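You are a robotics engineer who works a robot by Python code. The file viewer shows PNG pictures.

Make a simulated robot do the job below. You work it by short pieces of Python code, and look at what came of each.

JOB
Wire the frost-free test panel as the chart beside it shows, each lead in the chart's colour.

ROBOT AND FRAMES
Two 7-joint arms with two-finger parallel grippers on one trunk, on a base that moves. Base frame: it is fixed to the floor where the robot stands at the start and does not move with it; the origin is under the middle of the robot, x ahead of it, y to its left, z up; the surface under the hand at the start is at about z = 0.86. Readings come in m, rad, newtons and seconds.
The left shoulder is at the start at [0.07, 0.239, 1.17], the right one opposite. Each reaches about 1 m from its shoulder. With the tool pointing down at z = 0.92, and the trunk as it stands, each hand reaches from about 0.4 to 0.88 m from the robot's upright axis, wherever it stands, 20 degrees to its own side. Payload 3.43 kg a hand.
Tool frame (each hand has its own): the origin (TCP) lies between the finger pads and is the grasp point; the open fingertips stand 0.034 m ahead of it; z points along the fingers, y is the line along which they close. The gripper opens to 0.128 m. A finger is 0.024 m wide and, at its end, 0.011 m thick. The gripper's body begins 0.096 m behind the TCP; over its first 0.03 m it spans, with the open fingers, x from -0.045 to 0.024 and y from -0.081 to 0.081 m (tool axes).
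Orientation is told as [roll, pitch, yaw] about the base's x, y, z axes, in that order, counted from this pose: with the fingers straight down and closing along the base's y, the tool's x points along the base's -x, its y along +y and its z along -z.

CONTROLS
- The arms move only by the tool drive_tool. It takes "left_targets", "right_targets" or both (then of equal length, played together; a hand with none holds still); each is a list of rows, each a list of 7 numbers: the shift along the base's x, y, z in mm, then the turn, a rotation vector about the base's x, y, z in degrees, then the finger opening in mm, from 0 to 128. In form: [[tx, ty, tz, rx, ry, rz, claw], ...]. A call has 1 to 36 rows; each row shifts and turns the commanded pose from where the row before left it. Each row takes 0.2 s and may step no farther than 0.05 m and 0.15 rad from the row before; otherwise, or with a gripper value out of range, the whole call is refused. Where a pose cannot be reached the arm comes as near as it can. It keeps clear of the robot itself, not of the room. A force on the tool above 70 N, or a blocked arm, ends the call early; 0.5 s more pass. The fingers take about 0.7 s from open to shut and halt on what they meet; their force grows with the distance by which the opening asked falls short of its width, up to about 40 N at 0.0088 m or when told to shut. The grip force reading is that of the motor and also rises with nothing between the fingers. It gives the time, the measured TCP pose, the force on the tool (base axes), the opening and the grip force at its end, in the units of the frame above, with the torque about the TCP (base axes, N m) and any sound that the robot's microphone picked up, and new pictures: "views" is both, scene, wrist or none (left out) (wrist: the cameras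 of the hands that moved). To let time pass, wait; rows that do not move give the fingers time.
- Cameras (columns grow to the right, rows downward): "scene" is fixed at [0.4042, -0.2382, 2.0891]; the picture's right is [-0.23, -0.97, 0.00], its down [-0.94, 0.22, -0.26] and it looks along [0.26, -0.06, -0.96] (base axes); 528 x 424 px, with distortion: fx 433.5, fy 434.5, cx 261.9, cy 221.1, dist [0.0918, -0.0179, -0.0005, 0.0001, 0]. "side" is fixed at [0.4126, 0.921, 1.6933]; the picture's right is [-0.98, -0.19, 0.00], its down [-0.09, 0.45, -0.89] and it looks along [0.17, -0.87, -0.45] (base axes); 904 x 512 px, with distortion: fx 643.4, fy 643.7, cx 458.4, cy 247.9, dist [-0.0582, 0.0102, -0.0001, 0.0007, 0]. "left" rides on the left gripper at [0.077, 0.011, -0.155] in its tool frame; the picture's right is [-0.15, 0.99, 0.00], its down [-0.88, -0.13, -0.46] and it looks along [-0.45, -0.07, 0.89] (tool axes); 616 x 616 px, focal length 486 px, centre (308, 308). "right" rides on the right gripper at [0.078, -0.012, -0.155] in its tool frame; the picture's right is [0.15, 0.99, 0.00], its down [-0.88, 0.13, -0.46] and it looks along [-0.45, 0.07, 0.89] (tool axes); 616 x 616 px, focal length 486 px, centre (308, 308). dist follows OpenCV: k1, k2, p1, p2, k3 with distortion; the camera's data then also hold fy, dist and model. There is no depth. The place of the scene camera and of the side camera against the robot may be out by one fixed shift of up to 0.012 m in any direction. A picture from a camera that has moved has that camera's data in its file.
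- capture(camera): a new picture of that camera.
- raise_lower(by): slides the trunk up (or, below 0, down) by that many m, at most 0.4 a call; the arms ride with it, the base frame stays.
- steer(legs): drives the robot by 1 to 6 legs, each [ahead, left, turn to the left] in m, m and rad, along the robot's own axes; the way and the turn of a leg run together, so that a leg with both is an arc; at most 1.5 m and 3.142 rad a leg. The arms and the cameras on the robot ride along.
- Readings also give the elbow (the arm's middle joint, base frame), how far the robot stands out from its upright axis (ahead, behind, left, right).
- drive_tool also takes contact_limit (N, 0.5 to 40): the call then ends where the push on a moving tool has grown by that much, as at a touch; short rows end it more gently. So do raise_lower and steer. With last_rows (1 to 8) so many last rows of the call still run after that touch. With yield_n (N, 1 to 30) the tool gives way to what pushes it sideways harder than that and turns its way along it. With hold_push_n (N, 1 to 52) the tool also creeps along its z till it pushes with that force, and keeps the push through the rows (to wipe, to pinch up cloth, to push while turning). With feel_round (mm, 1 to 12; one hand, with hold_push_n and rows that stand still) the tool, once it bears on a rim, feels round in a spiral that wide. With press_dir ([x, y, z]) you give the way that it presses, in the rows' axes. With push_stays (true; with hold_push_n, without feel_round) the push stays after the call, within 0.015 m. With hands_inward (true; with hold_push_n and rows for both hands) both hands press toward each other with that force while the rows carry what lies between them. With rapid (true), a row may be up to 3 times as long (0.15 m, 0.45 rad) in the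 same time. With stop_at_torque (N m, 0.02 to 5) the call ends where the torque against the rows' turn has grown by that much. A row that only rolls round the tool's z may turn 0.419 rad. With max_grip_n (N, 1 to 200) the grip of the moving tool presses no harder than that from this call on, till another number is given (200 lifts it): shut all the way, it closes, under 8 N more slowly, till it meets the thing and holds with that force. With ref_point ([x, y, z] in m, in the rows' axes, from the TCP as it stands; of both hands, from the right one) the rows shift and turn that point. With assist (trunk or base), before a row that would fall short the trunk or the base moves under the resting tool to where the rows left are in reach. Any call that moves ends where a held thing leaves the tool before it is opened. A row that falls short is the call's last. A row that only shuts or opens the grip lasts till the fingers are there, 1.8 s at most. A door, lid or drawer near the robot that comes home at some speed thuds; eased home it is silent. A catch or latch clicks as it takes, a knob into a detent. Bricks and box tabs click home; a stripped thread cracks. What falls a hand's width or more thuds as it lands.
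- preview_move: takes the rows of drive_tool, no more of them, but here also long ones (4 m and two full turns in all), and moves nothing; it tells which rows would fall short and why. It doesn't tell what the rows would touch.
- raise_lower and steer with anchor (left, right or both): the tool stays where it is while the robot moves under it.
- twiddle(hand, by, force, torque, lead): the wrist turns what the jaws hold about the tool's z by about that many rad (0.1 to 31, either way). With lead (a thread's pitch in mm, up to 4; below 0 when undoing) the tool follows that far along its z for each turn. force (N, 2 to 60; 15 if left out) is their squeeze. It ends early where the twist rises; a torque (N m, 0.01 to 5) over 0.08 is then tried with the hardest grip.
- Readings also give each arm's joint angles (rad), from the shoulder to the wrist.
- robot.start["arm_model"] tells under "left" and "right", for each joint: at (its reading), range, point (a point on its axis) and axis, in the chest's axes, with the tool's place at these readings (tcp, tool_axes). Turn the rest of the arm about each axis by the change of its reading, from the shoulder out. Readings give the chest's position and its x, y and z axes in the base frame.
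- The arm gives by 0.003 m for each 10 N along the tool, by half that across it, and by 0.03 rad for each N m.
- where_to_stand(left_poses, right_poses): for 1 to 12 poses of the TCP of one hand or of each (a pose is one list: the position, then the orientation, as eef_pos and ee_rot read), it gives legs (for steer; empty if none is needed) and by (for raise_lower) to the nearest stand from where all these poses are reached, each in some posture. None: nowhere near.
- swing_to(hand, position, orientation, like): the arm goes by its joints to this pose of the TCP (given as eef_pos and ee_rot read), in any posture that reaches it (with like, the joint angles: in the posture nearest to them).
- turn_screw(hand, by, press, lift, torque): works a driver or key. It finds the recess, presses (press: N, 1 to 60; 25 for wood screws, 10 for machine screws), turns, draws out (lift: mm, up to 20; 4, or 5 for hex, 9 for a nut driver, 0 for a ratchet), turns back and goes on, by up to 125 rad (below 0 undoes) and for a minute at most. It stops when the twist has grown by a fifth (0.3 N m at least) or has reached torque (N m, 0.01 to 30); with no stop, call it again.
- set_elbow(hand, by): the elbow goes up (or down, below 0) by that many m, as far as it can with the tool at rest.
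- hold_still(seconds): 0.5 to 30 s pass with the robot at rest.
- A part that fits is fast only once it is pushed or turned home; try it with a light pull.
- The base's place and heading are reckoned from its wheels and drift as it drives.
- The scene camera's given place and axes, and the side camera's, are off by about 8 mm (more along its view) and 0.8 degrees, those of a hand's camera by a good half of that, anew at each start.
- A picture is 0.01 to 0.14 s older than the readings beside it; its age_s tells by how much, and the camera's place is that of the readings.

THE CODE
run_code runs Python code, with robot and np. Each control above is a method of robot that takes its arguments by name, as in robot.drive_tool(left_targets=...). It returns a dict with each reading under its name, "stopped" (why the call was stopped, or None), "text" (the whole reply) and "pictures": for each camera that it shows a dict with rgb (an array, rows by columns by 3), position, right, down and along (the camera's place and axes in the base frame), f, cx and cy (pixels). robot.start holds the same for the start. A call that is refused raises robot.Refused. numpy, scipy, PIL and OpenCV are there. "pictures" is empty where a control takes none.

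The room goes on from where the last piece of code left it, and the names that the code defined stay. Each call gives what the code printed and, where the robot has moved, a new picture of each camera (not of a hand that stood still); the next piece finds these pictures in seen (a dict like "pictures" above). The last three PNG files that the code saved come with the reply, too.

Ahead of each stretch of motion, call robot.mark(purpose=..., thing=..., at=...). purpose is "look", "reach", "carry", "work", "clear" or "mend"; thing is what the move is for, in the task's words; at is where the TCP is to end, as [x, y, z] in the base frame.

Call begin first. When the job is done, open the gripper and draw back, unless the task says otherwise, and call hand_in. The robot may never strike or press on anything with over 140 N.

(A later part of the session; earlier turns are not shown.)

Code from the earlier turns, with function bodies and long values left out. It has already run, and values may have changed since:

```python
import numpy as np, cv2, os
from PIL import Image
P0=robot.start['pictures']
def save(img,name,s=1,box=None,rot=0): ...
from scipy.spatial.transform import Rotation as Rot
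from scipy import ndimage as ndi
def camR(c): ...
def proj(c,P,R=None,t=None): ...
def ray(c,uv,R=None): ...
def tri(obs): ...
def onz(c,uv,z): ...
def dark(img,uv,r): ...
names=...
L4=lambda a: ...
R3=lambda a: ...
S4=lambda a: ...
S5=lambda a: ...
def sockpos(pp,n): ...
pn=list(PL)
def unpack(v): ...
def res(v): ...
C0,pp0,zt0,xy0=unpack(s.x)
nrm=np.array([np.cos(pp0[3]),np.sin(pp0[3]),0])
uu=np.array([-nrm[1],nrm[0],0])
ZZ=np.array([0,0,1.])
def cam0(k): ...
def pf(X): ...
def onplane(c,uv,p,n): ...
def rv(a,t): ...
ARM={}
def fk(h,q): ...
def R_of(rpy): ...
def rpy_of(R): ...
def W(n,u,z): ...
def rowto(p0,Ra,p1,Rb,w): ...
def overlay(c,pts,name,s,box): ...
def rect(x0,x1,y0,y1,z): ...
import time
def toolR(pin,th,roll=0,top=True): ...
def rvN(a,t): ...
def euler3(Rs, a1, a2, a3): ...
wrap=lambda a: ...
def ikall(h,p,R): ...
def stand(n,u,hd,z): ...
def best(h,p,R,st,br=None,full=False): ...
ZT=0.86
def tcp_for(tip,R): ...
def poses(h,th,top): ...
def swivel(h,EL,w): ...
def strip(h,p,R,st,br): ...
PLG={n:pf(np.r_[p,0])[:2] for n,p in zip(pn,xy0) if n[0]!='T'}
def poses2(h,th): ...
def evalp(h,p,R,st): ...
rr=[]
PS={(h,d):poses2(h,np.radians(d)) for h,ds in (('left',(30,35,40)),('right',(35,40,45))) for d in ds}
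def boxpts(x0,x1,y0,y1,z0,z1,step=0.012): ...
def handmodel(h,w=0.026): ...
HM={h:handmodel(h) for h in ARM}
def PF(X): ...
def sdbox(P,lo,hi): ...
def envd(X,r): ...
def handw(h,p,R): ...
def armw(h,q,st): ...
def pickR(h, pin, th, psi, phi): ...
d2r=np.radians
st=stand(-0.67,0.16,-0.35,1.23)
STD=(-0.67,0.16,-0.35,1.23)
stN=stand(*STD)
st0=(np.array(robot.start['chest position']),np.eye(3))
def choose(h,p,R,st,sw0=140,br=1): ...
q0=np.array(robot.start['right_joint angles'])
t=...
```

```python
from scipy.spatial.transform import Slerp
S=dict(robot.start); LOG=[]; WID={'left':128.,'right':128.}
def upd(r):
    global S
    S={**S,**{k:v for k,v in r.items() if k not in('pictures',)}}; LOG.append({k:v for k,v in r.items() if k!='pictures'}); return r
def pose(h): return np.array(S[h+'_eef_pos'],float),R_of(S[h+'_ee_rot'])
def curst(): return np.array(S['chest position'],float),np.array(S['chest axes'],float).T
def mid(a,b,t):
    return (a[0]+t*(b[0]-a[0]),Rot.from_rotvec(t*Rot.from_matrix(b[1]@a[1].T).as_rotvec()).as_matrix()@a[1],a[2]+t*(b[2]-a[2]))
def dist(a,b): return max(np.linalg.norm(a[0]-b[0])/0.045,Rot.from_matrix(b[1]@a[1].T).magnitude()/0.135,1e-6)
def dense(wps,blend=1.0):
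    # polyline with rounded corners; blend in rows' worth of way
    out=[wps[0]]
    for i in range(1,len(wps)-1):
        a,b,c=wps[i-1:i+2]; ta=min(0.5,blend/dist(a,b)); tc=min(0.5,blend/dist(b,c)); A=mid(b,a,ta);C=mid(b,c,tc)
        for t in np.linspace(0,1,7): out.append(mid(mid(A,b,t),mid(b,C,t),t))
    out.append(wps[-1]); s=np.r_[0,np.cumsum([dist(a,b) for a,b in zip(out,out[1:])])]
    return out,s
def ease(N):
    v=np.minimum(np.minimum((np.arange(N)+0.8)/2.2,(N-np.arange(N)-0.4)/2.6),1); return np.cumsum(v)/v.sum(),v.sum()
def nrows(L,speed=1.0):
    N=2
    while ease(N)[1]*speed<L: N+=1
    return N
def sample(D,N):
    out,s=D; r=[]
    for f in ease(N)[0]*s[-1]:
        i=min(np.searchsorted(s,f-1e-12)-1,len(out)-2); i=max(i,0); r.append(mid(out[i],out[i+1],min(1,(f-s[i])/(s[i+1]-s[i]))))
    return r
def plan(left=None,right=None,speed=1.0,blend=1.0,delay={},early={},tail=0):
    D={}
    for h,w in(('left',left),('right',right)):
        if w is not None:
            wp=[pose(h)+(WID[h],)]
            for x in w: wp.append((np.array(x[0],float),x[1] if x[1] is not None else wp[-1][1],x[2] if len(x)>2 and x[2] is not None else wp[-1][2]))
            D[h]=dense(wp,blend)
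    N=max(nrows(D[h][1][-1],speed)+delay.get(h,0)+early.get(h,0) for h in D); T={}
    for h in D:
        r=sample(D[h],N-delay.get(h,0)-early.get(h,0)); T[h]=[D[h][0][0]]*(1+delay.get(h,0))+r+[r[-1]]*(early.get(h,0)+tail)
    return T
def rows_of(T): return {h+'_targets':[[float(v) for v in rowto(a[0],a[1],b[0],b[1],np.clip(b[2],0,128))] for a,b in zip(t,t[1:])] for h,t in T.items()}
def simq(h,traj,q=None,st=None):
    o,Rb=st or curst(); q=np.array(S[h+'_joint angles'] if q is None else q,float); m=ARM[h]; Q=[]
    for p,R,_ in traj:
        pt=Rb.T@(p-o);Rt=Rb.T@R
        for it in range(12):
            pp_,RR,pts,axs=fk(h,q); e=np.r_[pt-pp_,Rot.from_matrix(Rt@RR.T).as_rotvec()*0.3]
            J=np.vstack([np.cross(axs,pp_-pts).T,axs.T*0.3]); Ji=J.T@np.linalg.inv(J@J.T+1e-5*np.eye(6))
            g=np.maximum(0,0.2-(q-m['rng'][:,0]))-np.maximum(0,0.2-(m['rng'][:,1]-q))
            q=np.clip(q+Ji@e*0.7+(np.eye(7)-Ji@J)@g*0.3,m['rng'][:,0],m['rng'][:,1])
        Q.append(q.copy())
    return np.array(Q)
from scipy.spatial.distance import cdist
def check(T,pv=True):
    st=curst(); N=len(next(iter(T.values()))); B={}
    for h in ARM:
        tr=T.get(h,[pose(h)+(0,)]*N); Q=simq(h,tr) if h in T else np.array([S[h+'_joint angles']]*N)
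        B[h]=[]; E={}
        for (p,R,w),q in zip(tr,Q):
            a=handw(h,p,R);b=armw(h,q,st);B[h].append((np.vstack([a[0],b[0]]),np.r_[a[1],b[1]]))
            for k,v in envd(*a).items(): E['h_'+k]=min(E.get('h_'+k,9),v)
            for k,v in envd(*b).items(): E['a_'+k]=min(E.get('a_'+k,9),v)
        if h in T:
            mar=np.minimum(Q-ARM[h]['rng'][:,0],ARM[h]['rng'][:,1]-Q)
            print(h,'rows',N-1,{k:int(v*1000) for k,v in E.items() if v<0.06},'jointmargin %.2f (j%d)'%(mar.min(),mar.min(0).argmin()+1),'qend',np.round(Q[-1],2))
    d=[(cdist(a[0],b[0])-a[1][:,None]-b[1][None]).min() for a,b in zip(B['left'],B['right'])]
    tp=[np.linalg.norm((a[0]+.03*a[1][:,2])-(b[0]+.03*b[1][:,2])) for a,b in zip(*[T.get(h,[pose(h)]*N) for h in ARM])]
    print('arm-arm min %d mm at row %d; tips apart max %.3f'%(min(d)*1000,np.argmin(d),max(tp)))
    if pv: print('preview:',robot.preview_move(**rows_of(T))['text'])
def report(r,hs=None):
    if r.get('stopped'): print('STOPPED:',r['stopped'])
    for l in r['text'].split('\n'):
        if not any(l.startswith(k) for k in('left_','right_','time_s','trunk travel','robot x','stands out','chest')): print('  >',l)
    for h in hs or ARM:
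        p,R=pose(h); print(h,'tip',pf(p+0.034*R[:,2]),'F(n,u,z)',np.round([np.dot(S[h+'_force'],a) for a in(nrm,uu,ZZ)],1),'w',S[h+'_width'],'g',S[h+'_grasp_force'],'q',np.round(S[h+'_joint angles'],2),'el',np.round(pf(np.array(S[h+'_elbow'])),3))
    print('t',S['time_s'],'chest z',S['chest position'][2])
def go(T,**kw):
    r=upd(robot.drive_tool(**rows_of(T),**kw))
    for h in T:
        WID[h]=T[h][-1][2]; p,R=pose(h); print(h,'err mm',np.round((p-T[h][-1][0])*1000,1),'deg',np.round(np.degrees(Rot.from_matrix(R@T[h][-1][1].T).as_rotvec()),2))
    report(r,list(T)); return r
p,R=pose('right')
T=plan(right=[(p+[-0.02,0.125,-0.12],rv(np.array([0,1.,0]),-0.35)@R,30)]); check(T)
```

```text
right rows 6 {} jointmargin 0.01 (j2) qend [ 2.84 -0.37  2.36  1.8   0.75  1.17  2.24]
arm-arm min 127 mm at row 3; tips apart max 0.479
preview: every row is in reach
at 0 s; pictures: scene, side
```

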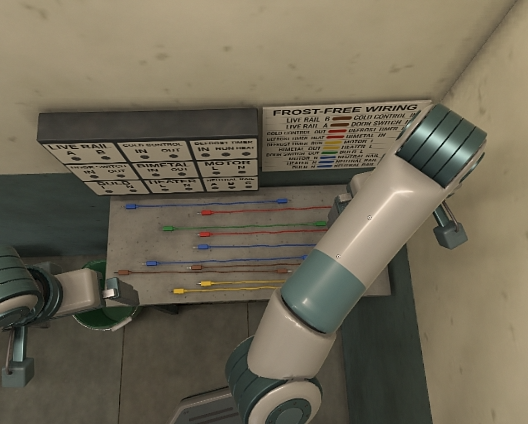

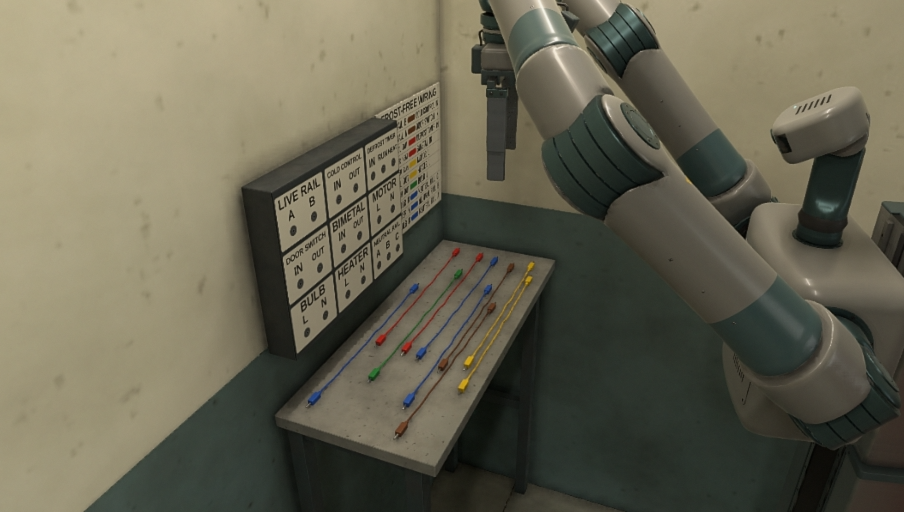

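```python
def leg_to(n,u,hd):
    x,y,a=S['robot x, y, heading']; P=W(n,u,0)[:2]-[x,y]; d=rv(ZZ,-a)[:2,:2]@P; t=pp0[3]+hd-a
    V=np.array([[np.sin(t)/t,-(1-np.cos(t))/t],[(1-np.cos(t))/t,np.sin(t)/t]]); return [float(v) for v in np.r_[np.linalg.solve(V,d),t]]
lg=leg_to(-0.83,0.17,0.0); print(lg)
robot.mark(purpose='reach',thing='red lead',at=[float(v) for v in W(-0.277,-0.296,1.42)])
r=upd(robot.steer(legs=[lg])); report(r); print(S['robot x, y, heading'])
```

```text
[0.020112626210152685, 0.20995520128097514, -0.19790639202872656]
left tip [-0.3067  0.1917  1.3531] F(n,u,z) [ 0.9  0.3 -0.3] w 0.1281 g 0.1 q [ 2.32  0.16 -1.48  1.16 -0.92  2.01 -1.96] el [-0.448  0.454  1.463]
right tip [-0.2755 -0.2855  1.387 ] F(n,u,z) [0.4 0.4 1. ] w 0.1278 g 0.1 q [ 2.44 -0.07  1.76  0.89  0.79  2.01  2.22] el [-0.479 -0.064  1.496]
t 2.1 chest z 1.1697
[0.0407, 0.2139, -0.193]
at 2 s; pictures: scene, right, left, side
```

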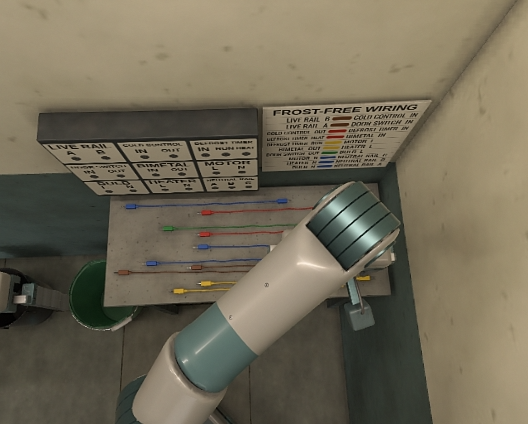

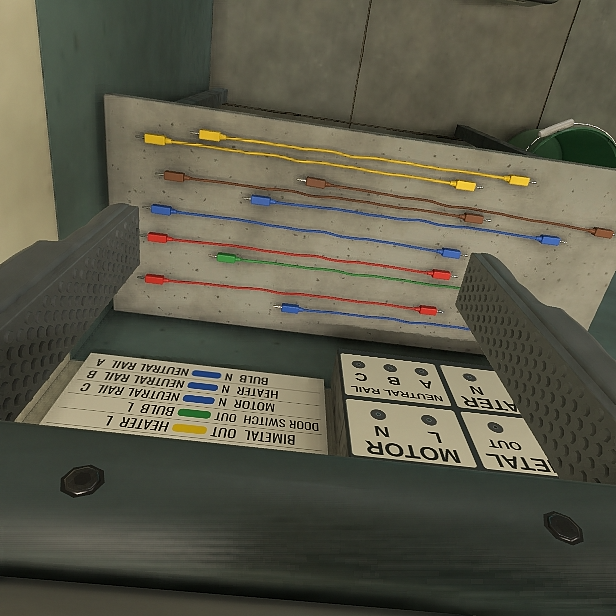

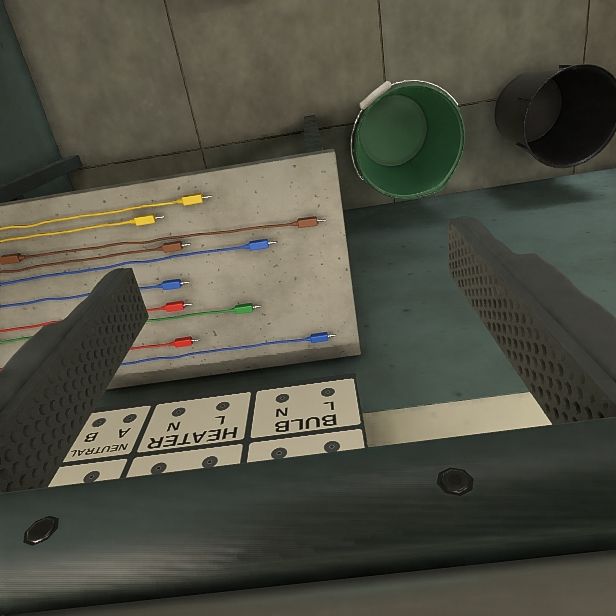

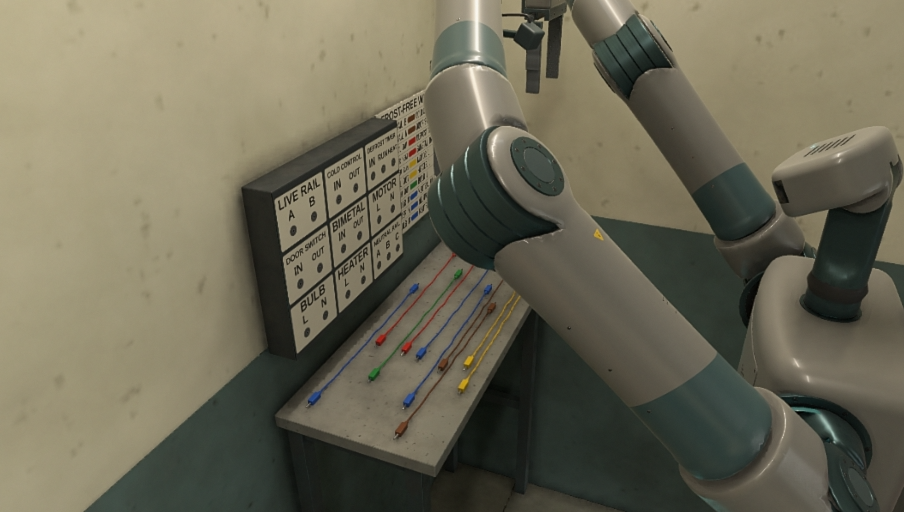

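```python
SHOTS=[]
def keep(cams_,tag,src=None):
    for k in cams_:
        c=(src or seen)[k]; d=dict(cam=k,c=c,tag=tag,base=tuple(S['robot x, y, heading']))
        if k in ARM: d['pose']=pose(k); d['w']=S[k+'_width']; d['q']=np.array(S[k+'_joint angles'])
        SHOTS.append(d)
P1=dict(seen); keep(['left','right','scene','side'],'stand1')
STD=(-0.68,0.15,-0.35,1.17); stN=stand(*STD)
R=toolR(rv(ZZ,d2r(-65))@nrm,d2r(40),0,False); p=W(-0.15,-0.41,1.06)
q1,m=choose('right',p,R,stN,115); print(q1,m)
o,Rb=curst(); Rb=rv(ZZ,S['robot x, y, heading'][2])
pt=o+Rb@(stN[1].T@(p-stN[0])); Rt=Rb@stN[1].T@R; print(pf(pt),rpy_of(Rt),envd(*handw('right',pt,Rt)),envd(*armw('right',q1,curst())))
robot.mark(purpose='reach',thing='red lead',at=[float(v) for v in pt])
try:
    r=upd(robot.swing_to(hand='right',position=[float(v) for v in pt],orientation=[float(v) for v in rpy_of(Rt)],like=[float(v) for v in q1])); report(r)
except robot.Refused as e: print('refused',e)
```

```text
[ 2.0779  0.6947 -2.1228  1.8351 -1.9238  1.4748 -1.2374] 0.4428378801366377
[-0.133  -0.1641  1.0597] [ 0.     -0.6981 -0.9775] {'panel': np.float64(0.10530219311828536), 'wall': np.float64(0.16030219311828536), 'rwall': np.float64(0.37220010203669585), 'table': np.float64(0.19198654868376164)} {'panel': np.float64(0.1909538228557497), 'wall': np.float64(0.24595382285574974), 'rwall': np.float64(0.18939354701960626), 'table': np.float64(0.328370316856418)}
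left tip [-0.3061  0.1881  1.3528] F(n,u,z) [-0.5  0.7 -0.2] w 0.1281 g 0.1 q [ 2.32  0.16 -1.48  1.16 -0.92  2.01 -1.96] el [-0.446  0.456  1.462]
right tip [-0.1178 -0.1785  1.0327] F(n,u,z) [0.4 1.3 0.2] w 0.1278 g 0.2 q [ 2.06  0.7  -2.08  1.85 -1.94  1.51 -1.24] el [-0.451 -0.319  1.317]
t 12.8 chest z 1.1689
at 13 s; pictures: scene, right, side
```

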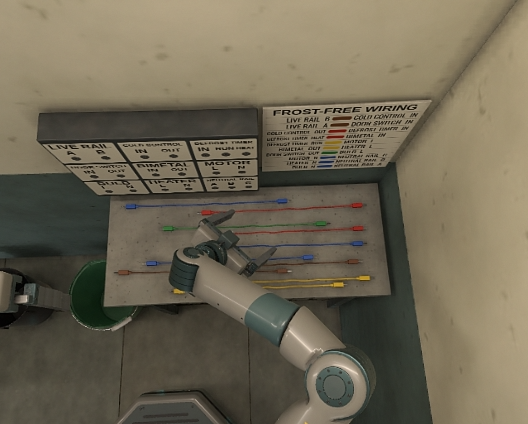

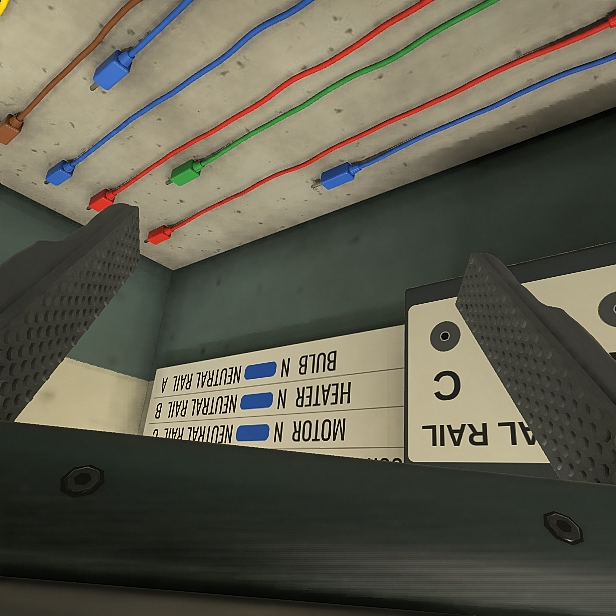

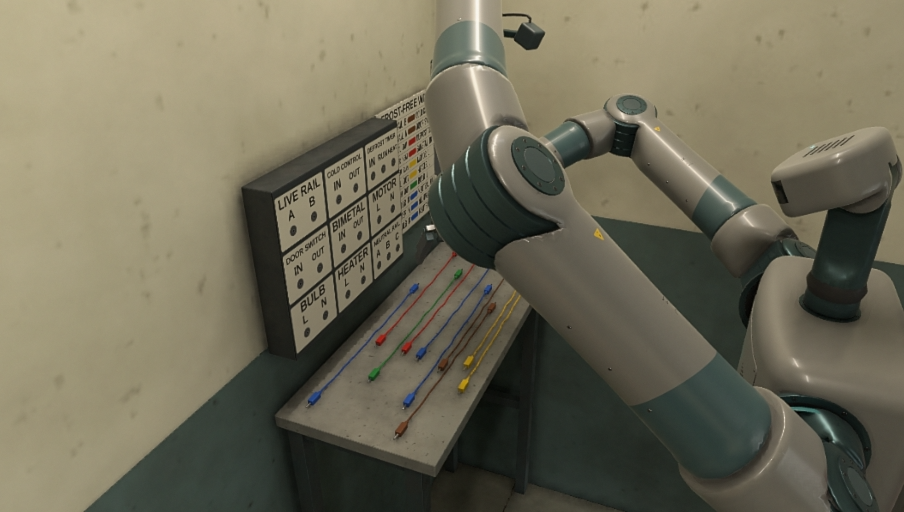

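```python
keep(['right','scene','side'],'stand1b')
lg=leg_to(*STD[:3]); print(lg)
x,y,a=S['robot x, y, heading']; mn=9
for f in np.linspace(0.01,1,12):
    t=lg[2]*f; V=np.array([[np.sin(t)/t,-(1-np.cos(t))/t],[(1-np.cos(t))/t,np.sin(t)/t]]); d=np.r_[rv(ZZ,a)[:2,:2]@V@np.array(lg[:2])*f,0]
    b0=np.array([x,y,0]); Rz=rv(ZZ,t); o=[]
    for h in ARM:
        p,R=pose(h); P,r_=handmodel(h,0.128); P=np.vstack([P,boxpts(-.012,.012,-.075,.075,0,.034)]); r_=np.r_[r_,np.zeros(len(P)-len(r_))]
        A=armw(h,np.array(S[h+'_joint angles']),curst()); X=np.vstack([p+P@R.T,A[0]]); e=envd((X-b0)@Rz.T+b0+d,np.r_[r_,A[1]]); o.append(min(e.values()))
    mn=min(mn,min(o))
print('clearance',mn)
if mn>0.02:
    robot.mark(purpose='reach',thing='red lead',at=[float(v) for v in W(-0.15,-0.41,1.06)])
    r=upd(robot.steer(legs=[lg])); report(r); print(S['robot x, y, heading'],pf(np.r_[S['robot x, y, heading'][:2],0]))
```

```text
[0.15513550517631744, -0.004556918845372934, -0.3489063920287266]
clearance 0.0494294258221207
left tip [-0.1779 -0.0274  1.351 ] F(n,u,z) [ 0.7  0.5 -0.3] w 0.1281 g 0.1 q [ 2.32  0.16 -1.48  1.16 -0.92  2.01 -1.96] el [-0.22   0.272  1.462]
right tip [-0.1284 -0.4375  1.0325] F(n,u,z) [-0.5 -0.2  0.2] w 0.1278 g 0.1 q [ 2.06  0.7  -2.08  1.84 -1.93  1.51 -1.24] el [-0.49  -0.45   1.316]
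t 14.8 chest z 1.169
[0.1862, 0.1449, -0.55] [-0.6751  0.1418  0.    ]
at 15 s; pictures: scene, right, left, side
```

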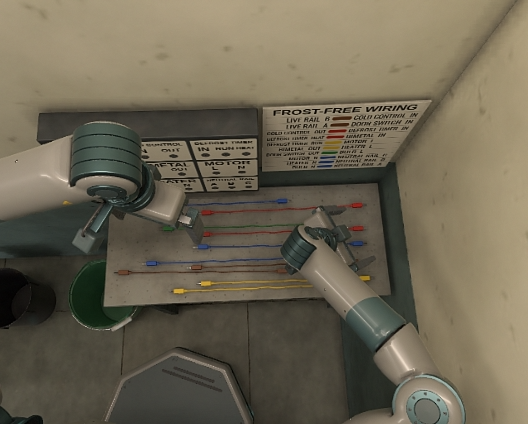

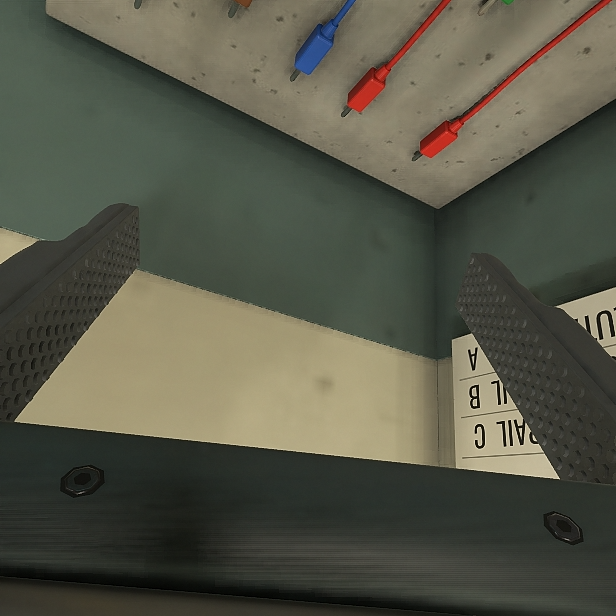

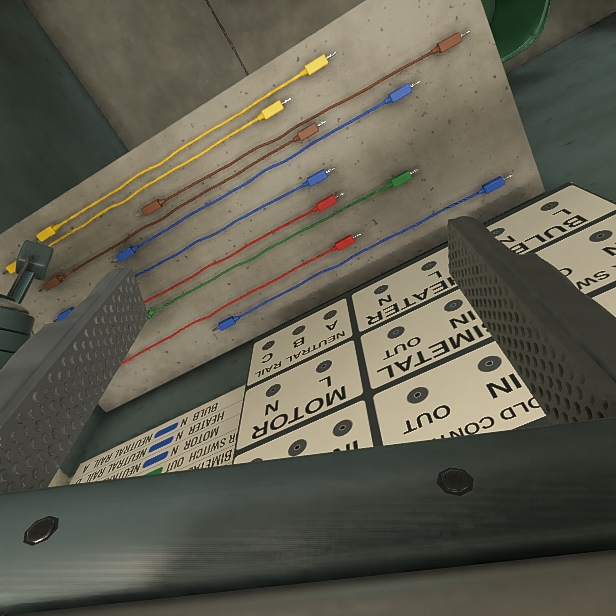

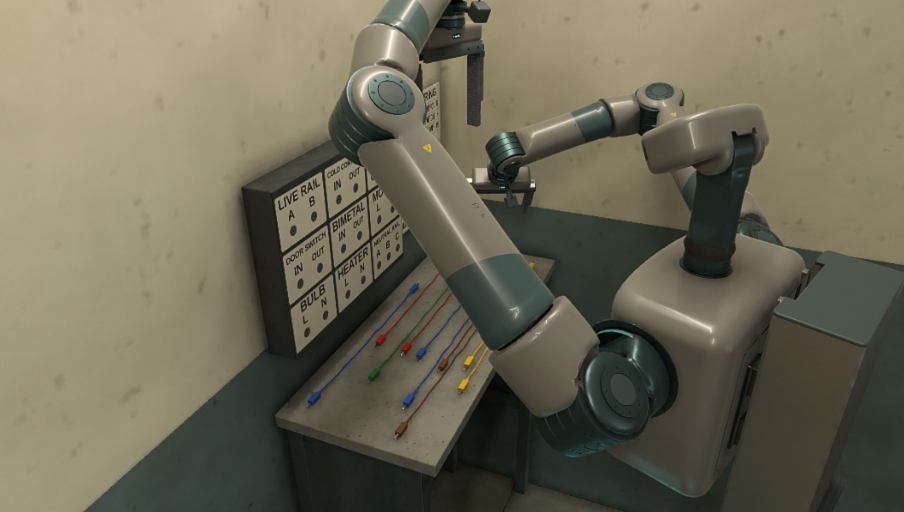

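```python
keep(['left','right','scene','side'],'stand2')
S_=robot.start
for h in ARM: SHOTS.append(dict(cam=h,c=P0[h],tag='stand0',base=tuple(S_['robot x, y, heading']),pose=(np.array(S_[h+'_eef_pos']),R_of(S_[h+'_ee_rot'])),w=S_[h+'_width'],q=np.array(S_[h+'_joint angles'])))
for s in SHOTS:
    if s['cam'] in ARM:
        p,R=s['pose'];c=s['c']; print(s['cam'],s['tag'],R.T@(c['position']-p),np.degrees(Rot.from_matrix(R.T@camR(c).T).as_rotvec()))
for i in range(3):
    r=robot.capture(camera='right'); c=r['pictures']['right']; print(c['position'],c['along'],r.get('right_eef_pos'),list(r.keys()))
save(seen['right']['rgb'],'a.png',6,(270,0,490,180),180)
g=[s for s in SHOTS if s['tag']=='stand1b' and s['cam']=='right'][0]['c']['rgb']
save(g,'b.png',4,(0,20,380,260),180)
save(g,'c.png',6,(400,240,616,420),180)
```

```text
left stand1 [ 0.0772  0.0099 -0.1559] [-20.1293 -23.1408  96.3586]
right stand1 [ 0.0765 -0.0114 -0.1557] [-22.3059 -19.1927  79.8275]
right stand1b [ 0.075  -0.0105 -0.1553] [-22.1894 -19.3145  79.9751]
left stand2 [ 0.0778  0.0114 -0.1568] [-19.9873 -23.1443  96.4072]
right stand2 [ 0.0779 -0.0105 -0.1548] [-22.2653 -19.2306  79.9267]
left stand0 [ 0.0788  0.0098 -0.1569] [-20.0217 -23.2124  96.3519]
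right stand0 [ 0.0759 -0.0114 -0.1541] [-22.3917 -19.2719  80.0397]
[ 0.5576 -0.356   1.1276] [ 0.2838 -0.8733 -0.396 ] None ['stopped', 'text', 'taken', 'pictures']
[ 0.5576 -0.356   1.1276] [ 0.2838 -0.8733 -0.396 ] None ['stopped', 'text', 'taken', 'pictures']
[ 0.5576 -0.356   1.1276] [ 0.2838 -0.8733 -0.396 ] None ['stopped', 'text', 'taken', 'pictures']
at 15 s; pictures: a.png, b.png, c.png
```

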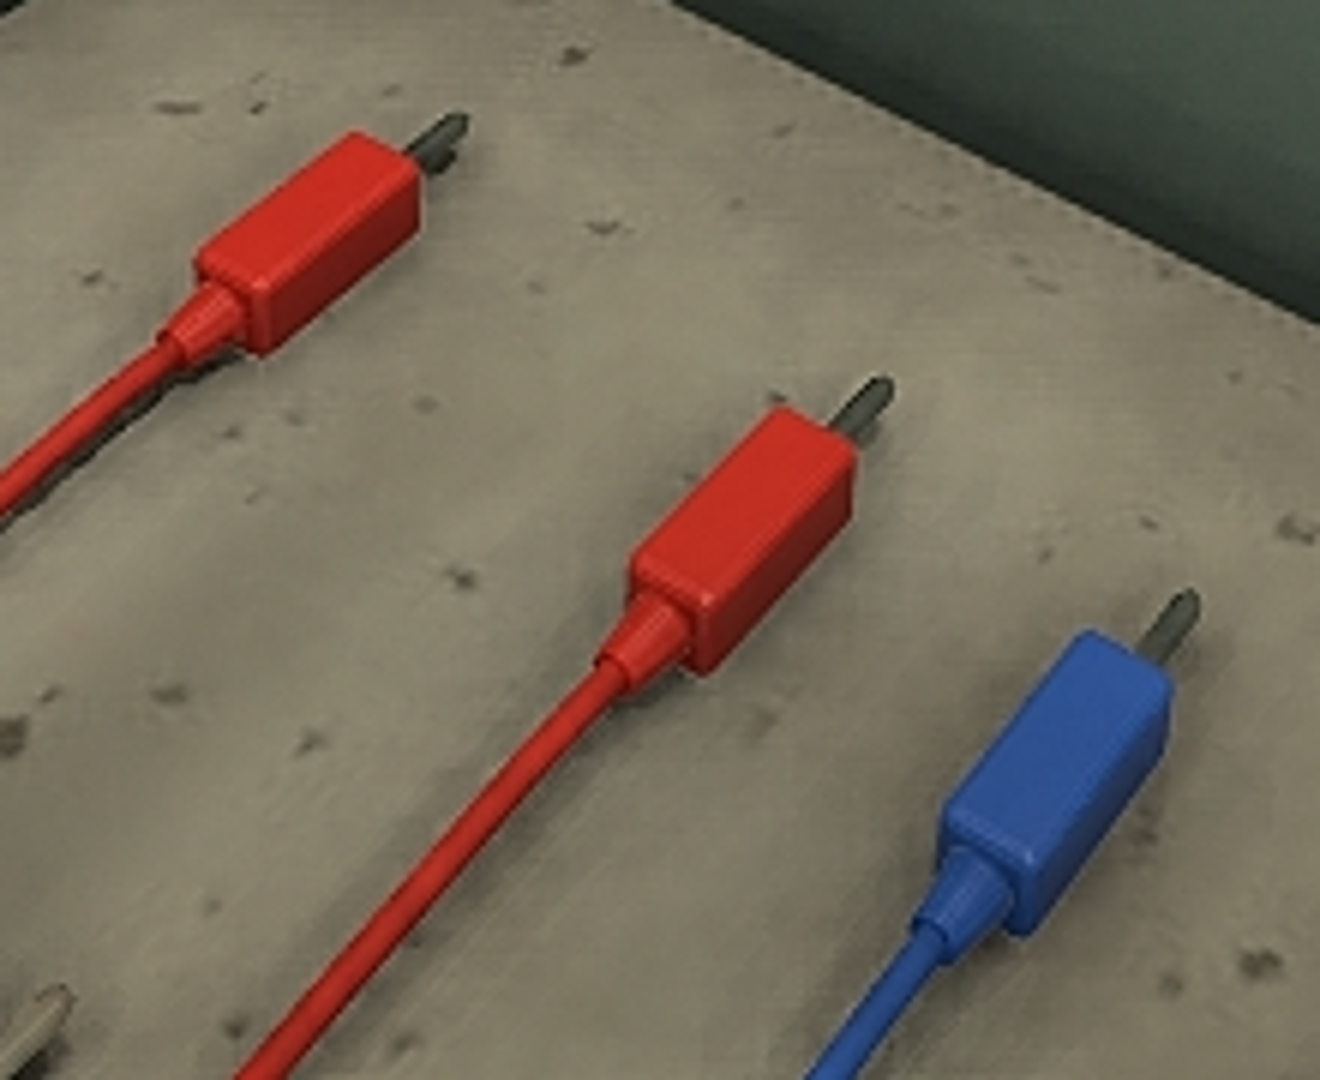

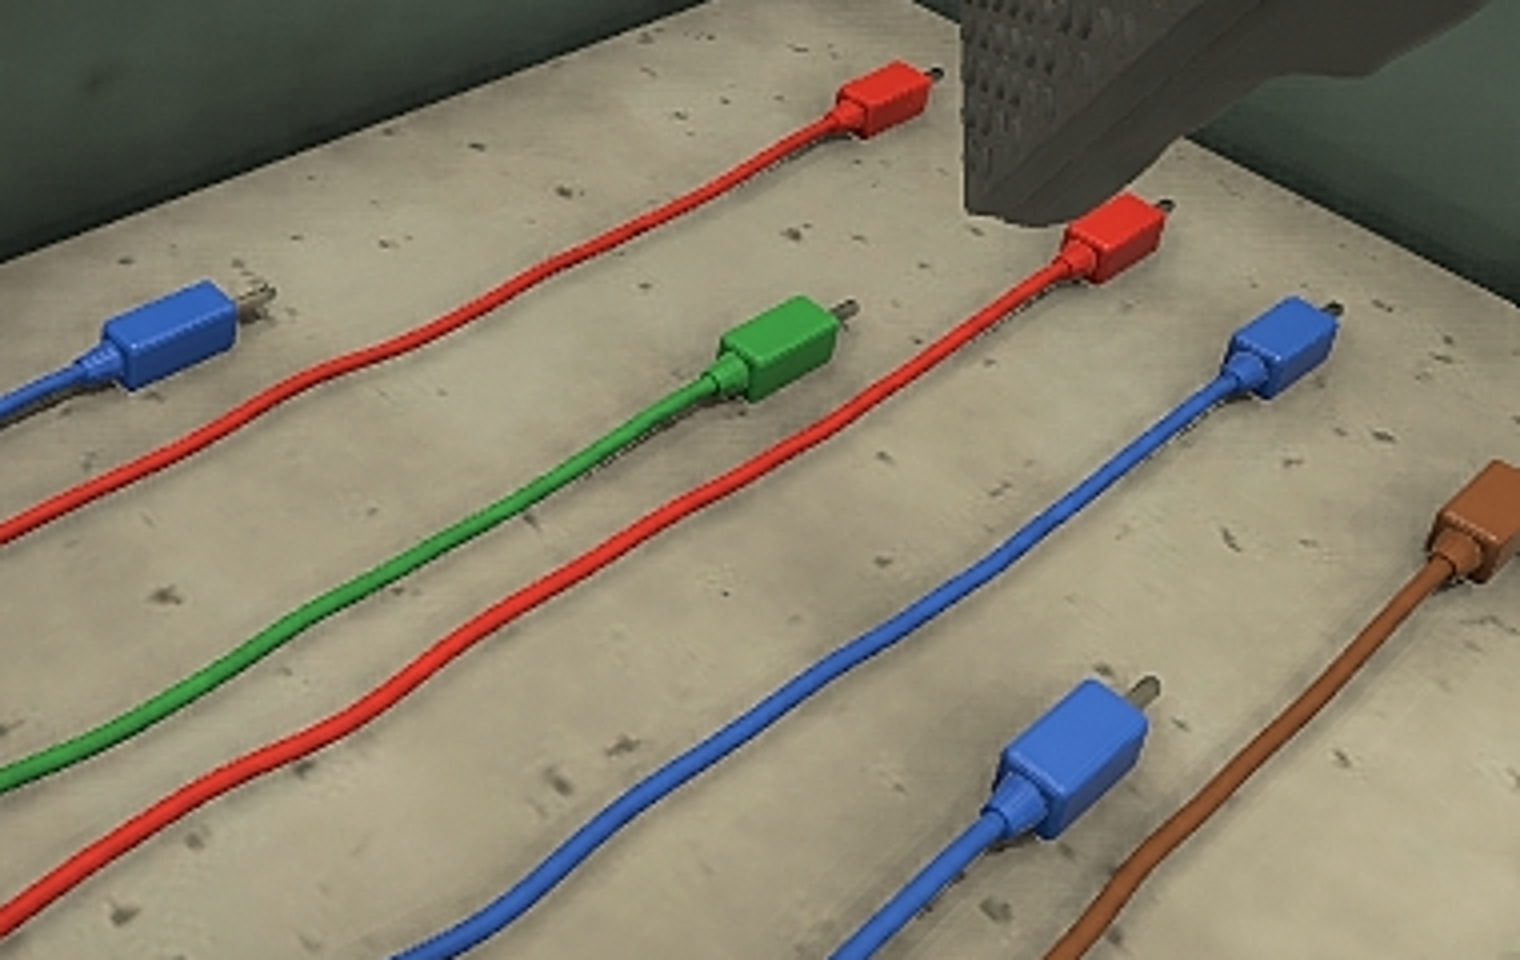

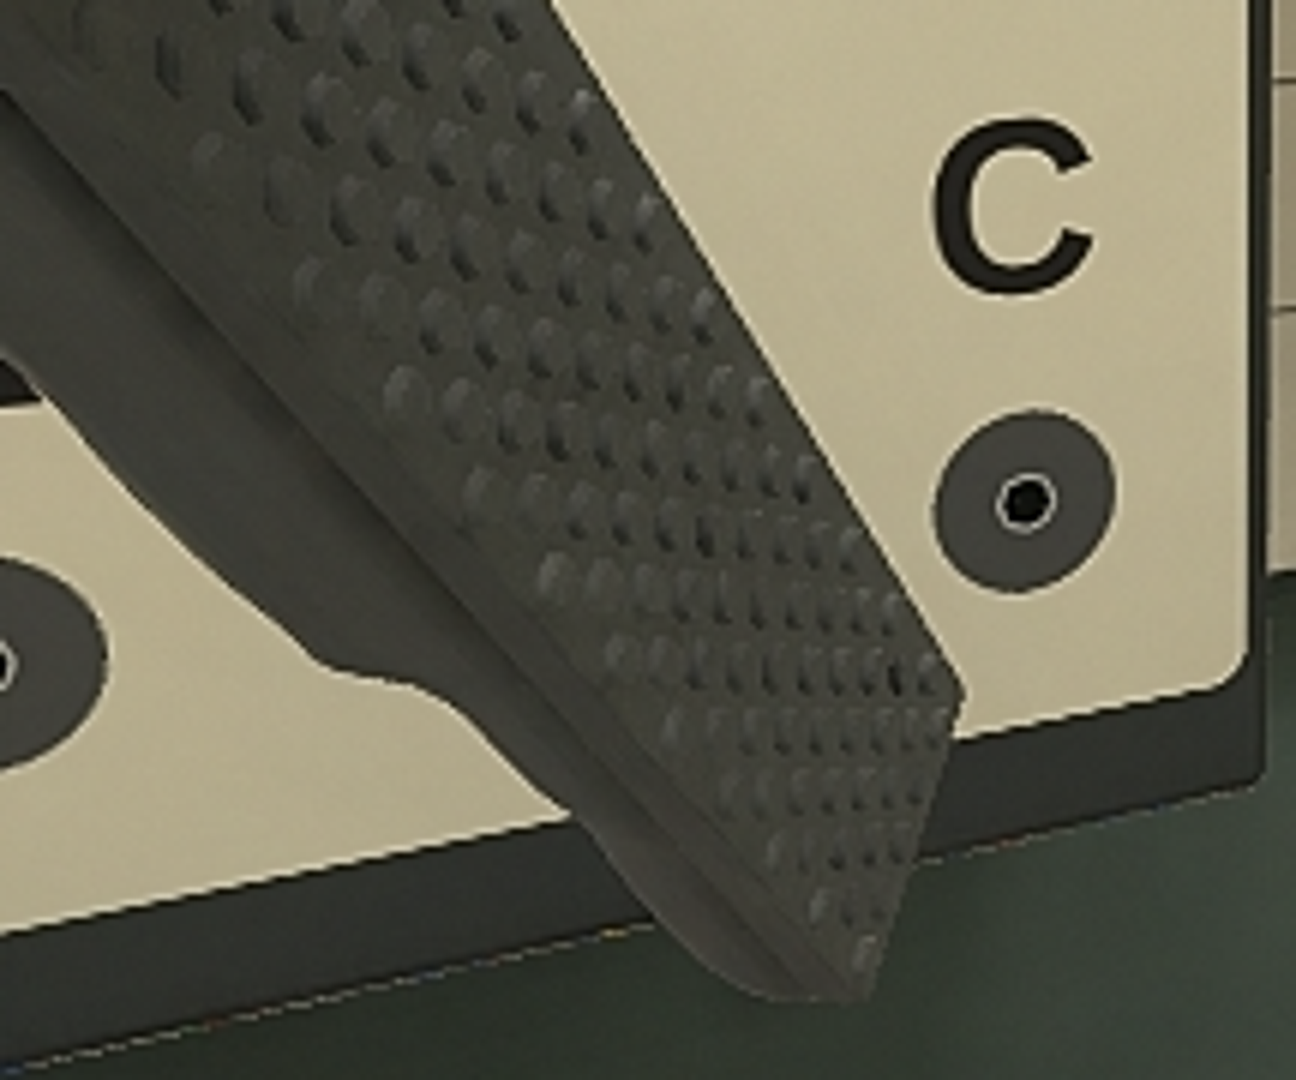

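```python
from scipy.spatial import ConvexHull
def samp(img,pts):
    pts=np.asarray(pts); return np.stack([ndi.map_coordinates(img[...,k].astype(np.float32),[pts[...,1]-.5,pts[...,0]-.5],order=1,mode='nearest') for k in range(3)],-1)
def colmask(px,col):
    r,g,b=px[...,0]+1,px[...,1]+1,px[...,2]+1; s=r+g+b
    if col=='red': return np.clip(((r-np.maximum(g,b))/s-0.08)/0.3,0,1)*(r>45)
    if col=='gre': return np.clip(((g-np.maximum(r,b))/s-0.04)/0.2,0,1)*(g>35)
    if col=='blu': return np.clip(((b-r)/s-0.03)/0.25,0,1)*(b>45)
    if col=='yel': return np.clip(((g-b)/s-0.10)/0.2,0,1)*(g>60)*(r>g*0.95)*(g>0.6*r)
    if col=='bro': return np.clip(((r-g)/s-0.04)/0.15,0,1)*(r>35)*(g>0.4*r)*(g<0.78*r)
def socket_meas(c,X,n_,u_,rad=0.009,rng=4,R=None,t=None,minfrac=0.45):
    a=np.linspace(0,2*np.pi,48,endpoint=False); P=proj(c,X+rad*(np.outer(np.cos(a),u_)+np.outer(np.sin(a),ZZ)),R,t); C=proj(c,X,R,t)
    H,Wd=c['rgb'].shape[:2]
    if not(0<C[0]<Wd and 0<C[1]<H): return None
    tg=np.roll(P,-1,0)-np.roll(P,1,0); N=np.c_[tg[:,1],-tg[:,0]]; N/=np.linalg.norm(N,axis=1)[:,None]; N*=np.sign(((P-C)*N).sum(1))[:,None]
    off=np.zeros(3); rmin=np.linalg.norm(P-C,axis=1).min()
    for it,rg in enumerate([rng,min(rng,3),2]):
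        Pc=P+off[:2]+off[2]*N; s=np.arange(-min(rg+1.5,rmin*0.7),rg+2,0.25); px=samp(c['rgb'],Pc[:,None]+s[None,:,None]*N[:,None]); g=px.mean(-1)
        sat=(px.max(-1)-px.min(-1))/(px.max(-1)+1); A=[];d=[]
        for i in range(len(a)):
            if not(1<Pc[i,0]<Wd-1 and 1<Pc[i,1]<H-1): continue
            gr=g[i,8:]-g[i,:-8]; j=gr.argmax(); lo=g[i,max(0,j-2):j+1].mean(); hi=g[i,j+8:j+11].mean()
            if hi<1.45*lo or hi<85 or sat[i,j+8]>0.42 or sat[i,j]>0.4: continue
            m=(lo+hi)/2; k=j+np.argmax(g[i,j:j+9]>m)
            if k==j: continue
            d.append(s[k-1]+0.25*(m-g[i,k-1])/(g[i,k]-g[i,k-1])); A.append(np.r_[N[i],1])
        if len(d)<len(a)*minfrac: return None
        A=np.array(A);d=np.array(d); w=np.ones(len(d)); 
        for k in range(8):
            x=np.linalg.solve((A*w[:,None]).T@A+np.diag([1e-3,1e-3,1.0]),(A*w[:,None]).T@d); e=d-A@x; w=1/(1+(e/(1.0 if it==0 else 0.35))**2)**2
        off+=x
    inl=np.abs(e)<0.5
    if inl.sum()<len(a)*minfrac or abs(off[2])>max(1.0,0.12*rmin): return None
    cv=np.linalg.inv(A[inl].T@A[inl]); return C+off[:2],off[2],inl.mean()*len(d)/len(a),0.08+0.25*np.sqrt(cv[0,0]+cv[1,1])
DIM=dict(L=0.027,W=0.012,r=0.0012)
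SG=np.array([[a,b,c] for a in(-1,1) for b in(-1,1) for c in(-1,1)],float)
def plug_corners(X,Rp,dim=None):
    L,Wd,r=dim if dim is not None else (DIM['L'],DIM['W'],DIM['r'])
    return X+(SG*(np.array([L,Wd,Wd])/2-r))@Rp.T,r
def plug_res(c,X,Rp,E,R=None,t=None,dim=None):
    R=camR(c) if R is None else R; t=np.array(c['position']) if t is None else t
    K,r=plug_corners(X,Rp,dim); p=proj(c,K,R,t); z=(K-t)@R[2]
    return (E[:,:2]*E[:,2:4]).sum(1)-(E[:,2:4]@p.T+r*c['f']/z).max(1)
def plug_edges(c,X,Rp,col,rng=3,R=None,t=None,occ=None):
    R=camR(c) if R is None else R; t=np.array(c['position']) if t is None else t
    K,r=plug_corners(X,Rp); z=(K-t)@R[2]
    if z.min()<0.03: return np.zeros((0,4))
    p=proj(c,K,R,t); hv=ConvexHull(p).vertices; rp=r*c['f']/z.mean(); H,Wd=c['rgb'].shape[:2]
    ca=proj(c,X+np.outer([-DIM['L']/2,-DIM['L']/2-0.009,-DIM['L']/2-0.03],Rp[:,0]),R,t); rc=0.0042*c['f']/z.mean()+1
    def segd(q,a,b): u=np.clip((q-a)@(b-a)/((b-a)@(b-a)),0,1); return np.linalg.norm(q-a-u*(b-a))
    s=np.arange(-rng-2.5,rng+2.6,0.25); out=[]
    for i,j in zip(hv,np.roll(hv,-1)):
        d=p[j]-p[i]; l=np.linalg.norm(d)
        if l<2: continue
        n=np.array([d[1],-d[0]])/l; n*=np.sign(n@(p[i]-p.mean(0))); m=int(min(14,max(2,l/1.5)))
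        for f in (np.arange(m)+.5)/m*0.8+0.1:
            q=p[i]+f*d+n*rp
            if not(3<q[0]<Wd-3 and 3<q[1]<H-3) or segd(q,ca[0],ca[1])<rc or segd(q,ca[1],ca[2])<rc*0.7: continue
            if occ is not None and occ[int(q[1]),int(q[0])]: continue
            px=samp(c['rgb'],q+s[:,None]*n); mk=colmask(px,col); gr=mk[:-10]-mk[10:]; k=(gr-0.02*np.abs(s[5:-5])).argmax()
            if gr[k]<0.45: continue
            k=min(max(k+5,8),len(s)-9); ci=px[k-8:k-5].mean(0); co=px[k+6:k+9].mean(0)
            if colmask(co,col)>0.35: continue
            w=px[k-6:k+7]; dd=ci-co; dd=dd-0.6*dd.mean(); al=np.clip((w-co)@dd/((ci-co)@dd),-0.2,1.2)
            e=s[k-6]-0.125+0.25*al.sum(); out.append(np.r_[q+e*n,n])
    return np.array(out).reshape(-1,4)
def yawR(a): return rv(ZZ,a)
def draw_plug(im,c,X,Rp,s,box,R=None,t=None,colr=(255,255,255)):
    K=X+(SG*np.array([DIM['L'],DIM['W'],DIM['W']])/2)@Rp.T; q=(proj(c,K,R,t)-box[:2])*s
    for i in range(8):
        for j in range(i):
            if np.abs(SG[i]-SG[j]).sum()==2: cv2.line(im,tuple(np.round(q[i]).astype(int)),tuple(np.round(q[j]).astype(int)),colr,1,cv2.LINE_AA)
    q=(proj(c,X+np.outer([DIM['L']/2,DIM['L']/2+DIM.get('pin',0.014)],Rp[:,0]),R,t)-box[:2])*s
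    cv2.line(im,tuple(np.round(q[0]).astype(int)),tuple(np.round(q[1]).astype(int)),colr,1,cv2.LINE_AA)
def crop(c,box,s): return np.array(Image.fromarray(c['rgb']).crop(tuple(int(v) for v in box)).resize((int((box[2]-box[0])*s),int((box[3]-box[1])*s)),Image.BICUBIC))
HS=[s for s in SHOTS if s['cam'] in ARM]
# initial hand-eye corrections from the first fit (in camera axes)
HE={}
for h in ARM:
    Rc=camR(P0[h]); HE[h]=np.r_[Rc@(C0[h][1]-P0[h]['position']),Rot.from_matrix(Rc@C0[h][0].T).as_rotvec()]
def campose(s,he=None,od=None,dn=None):
    c=s['c']; he=HE[s['cam']] if he is None else he
    if 'Rc' not in s: s['Rc']=camR(c)
    Rc=s['Rc']; t=np.array(c['position'])+Rc.T@he[:3]; R=Rot.from_rotvec(he[3:]).as_matrix().T@Rc
    if dn is not None: t=t+dn[:3]; R=R@Rot.from_rotvec(dn[3:]).as_matrix().T
    if od is not None:
        b=np.array([s['base'][0],s['base'][1],0]); Z=yawR(od[2]); t=b+Z@(t-b)+[od[0],od[1],0]; R=R@Z.T
    return R,t
PLP={}
for k,p in zip(pn,xy0):
    if k[0]!='T': PLP[k]=np.r_[p,pp0[3]+(np.pi/2 if k[-1]=='L' else -np.pi/2)]
ims=[]
for s in HS:
    R,t=campose(s); im=crop(s['c'],(0,0,616,616),1)
    for k,v in PLP.items():
        X=np.r_[v[:2],zt0+0.006]
        if (X-t)@R[2]>0.05: draw_plug(im,s['c'],X,yawR(v[2]),1,np.zeros(4),R,t)
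    for n in names:
        X=sockpos(pp0,n)
        if (X-t)@R[2]>0.05: cv2.circle(im,tuple(np.round(proj(s['c'],X,R,t)).astype(int)),2,(255,0,0),-1)
    ims.append(im[:500])
Image.fromarray(np.vstack([np.hstack(ims[:3]),np.hstack(ims[3:6])])).save('a.png')
```

```text
at 15 s; pictures: a.png
```

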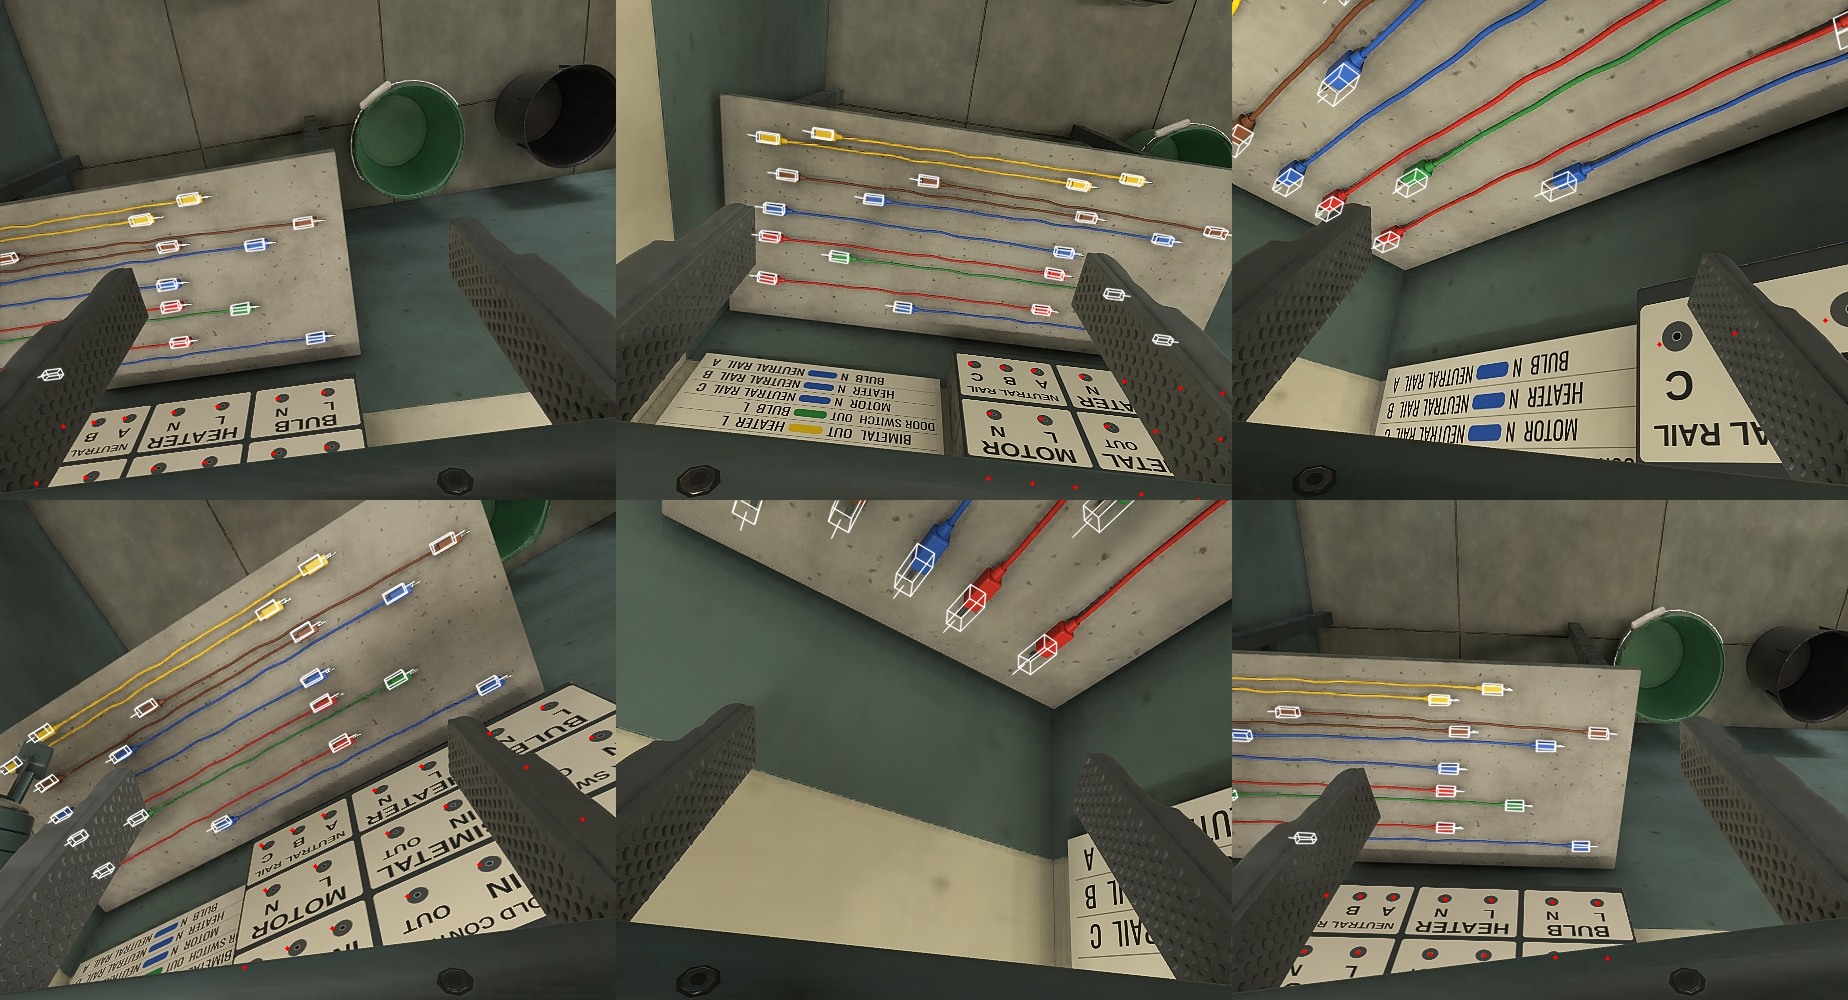

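```python
def gridcrop(c,box,s,step=5):
    im=crop(c,box,s).copy(); im=np.clip(im.astype(float)**0.8*3.2,0,255).astype(np.uint8)
    for x in range(int(np.ceil(box[0]/step)*step),box[2],step):
        cv2.line(im,((x-box[0])*s,0),((x-box[0])*s,8),(0,255,255),1)
        if x%10==0: cv2.putText(im,str(x),((x-box[0])*s-12,20),0,0.4,(0,255,255),1)
    for y in range(int(np.ceil(box[1]/step)*step),box[3],step):
        cv2.line(im,(0,(y-box[1])*s),(8,(y-box[1])*s),(0,255,255),1)
        if y%10==0: cv2.putText(im,str(y),(10,(y-box[1])*s+4),0,0.4,(0,255,255),1)
    return im
sh=lambda cam,tag:[s for s in SHOTS if s['cam']==cam and s['tag']==tag][-1]
Image.fromarray(np.hstack([gridcrop(sh('right','stand1')['c'],(110,195,155,285),10),gridcrop(sh('right','stand1')['c'],(445,235,490,325),10),gridcrop(sh('left','stand1')['c'],(112,250,157,340),10),gridcrop(sh('left','stand2')['c'],(435,205,480,295),10)])).save('a.png')
```

```text
at 15 s; pictures: a.png
```

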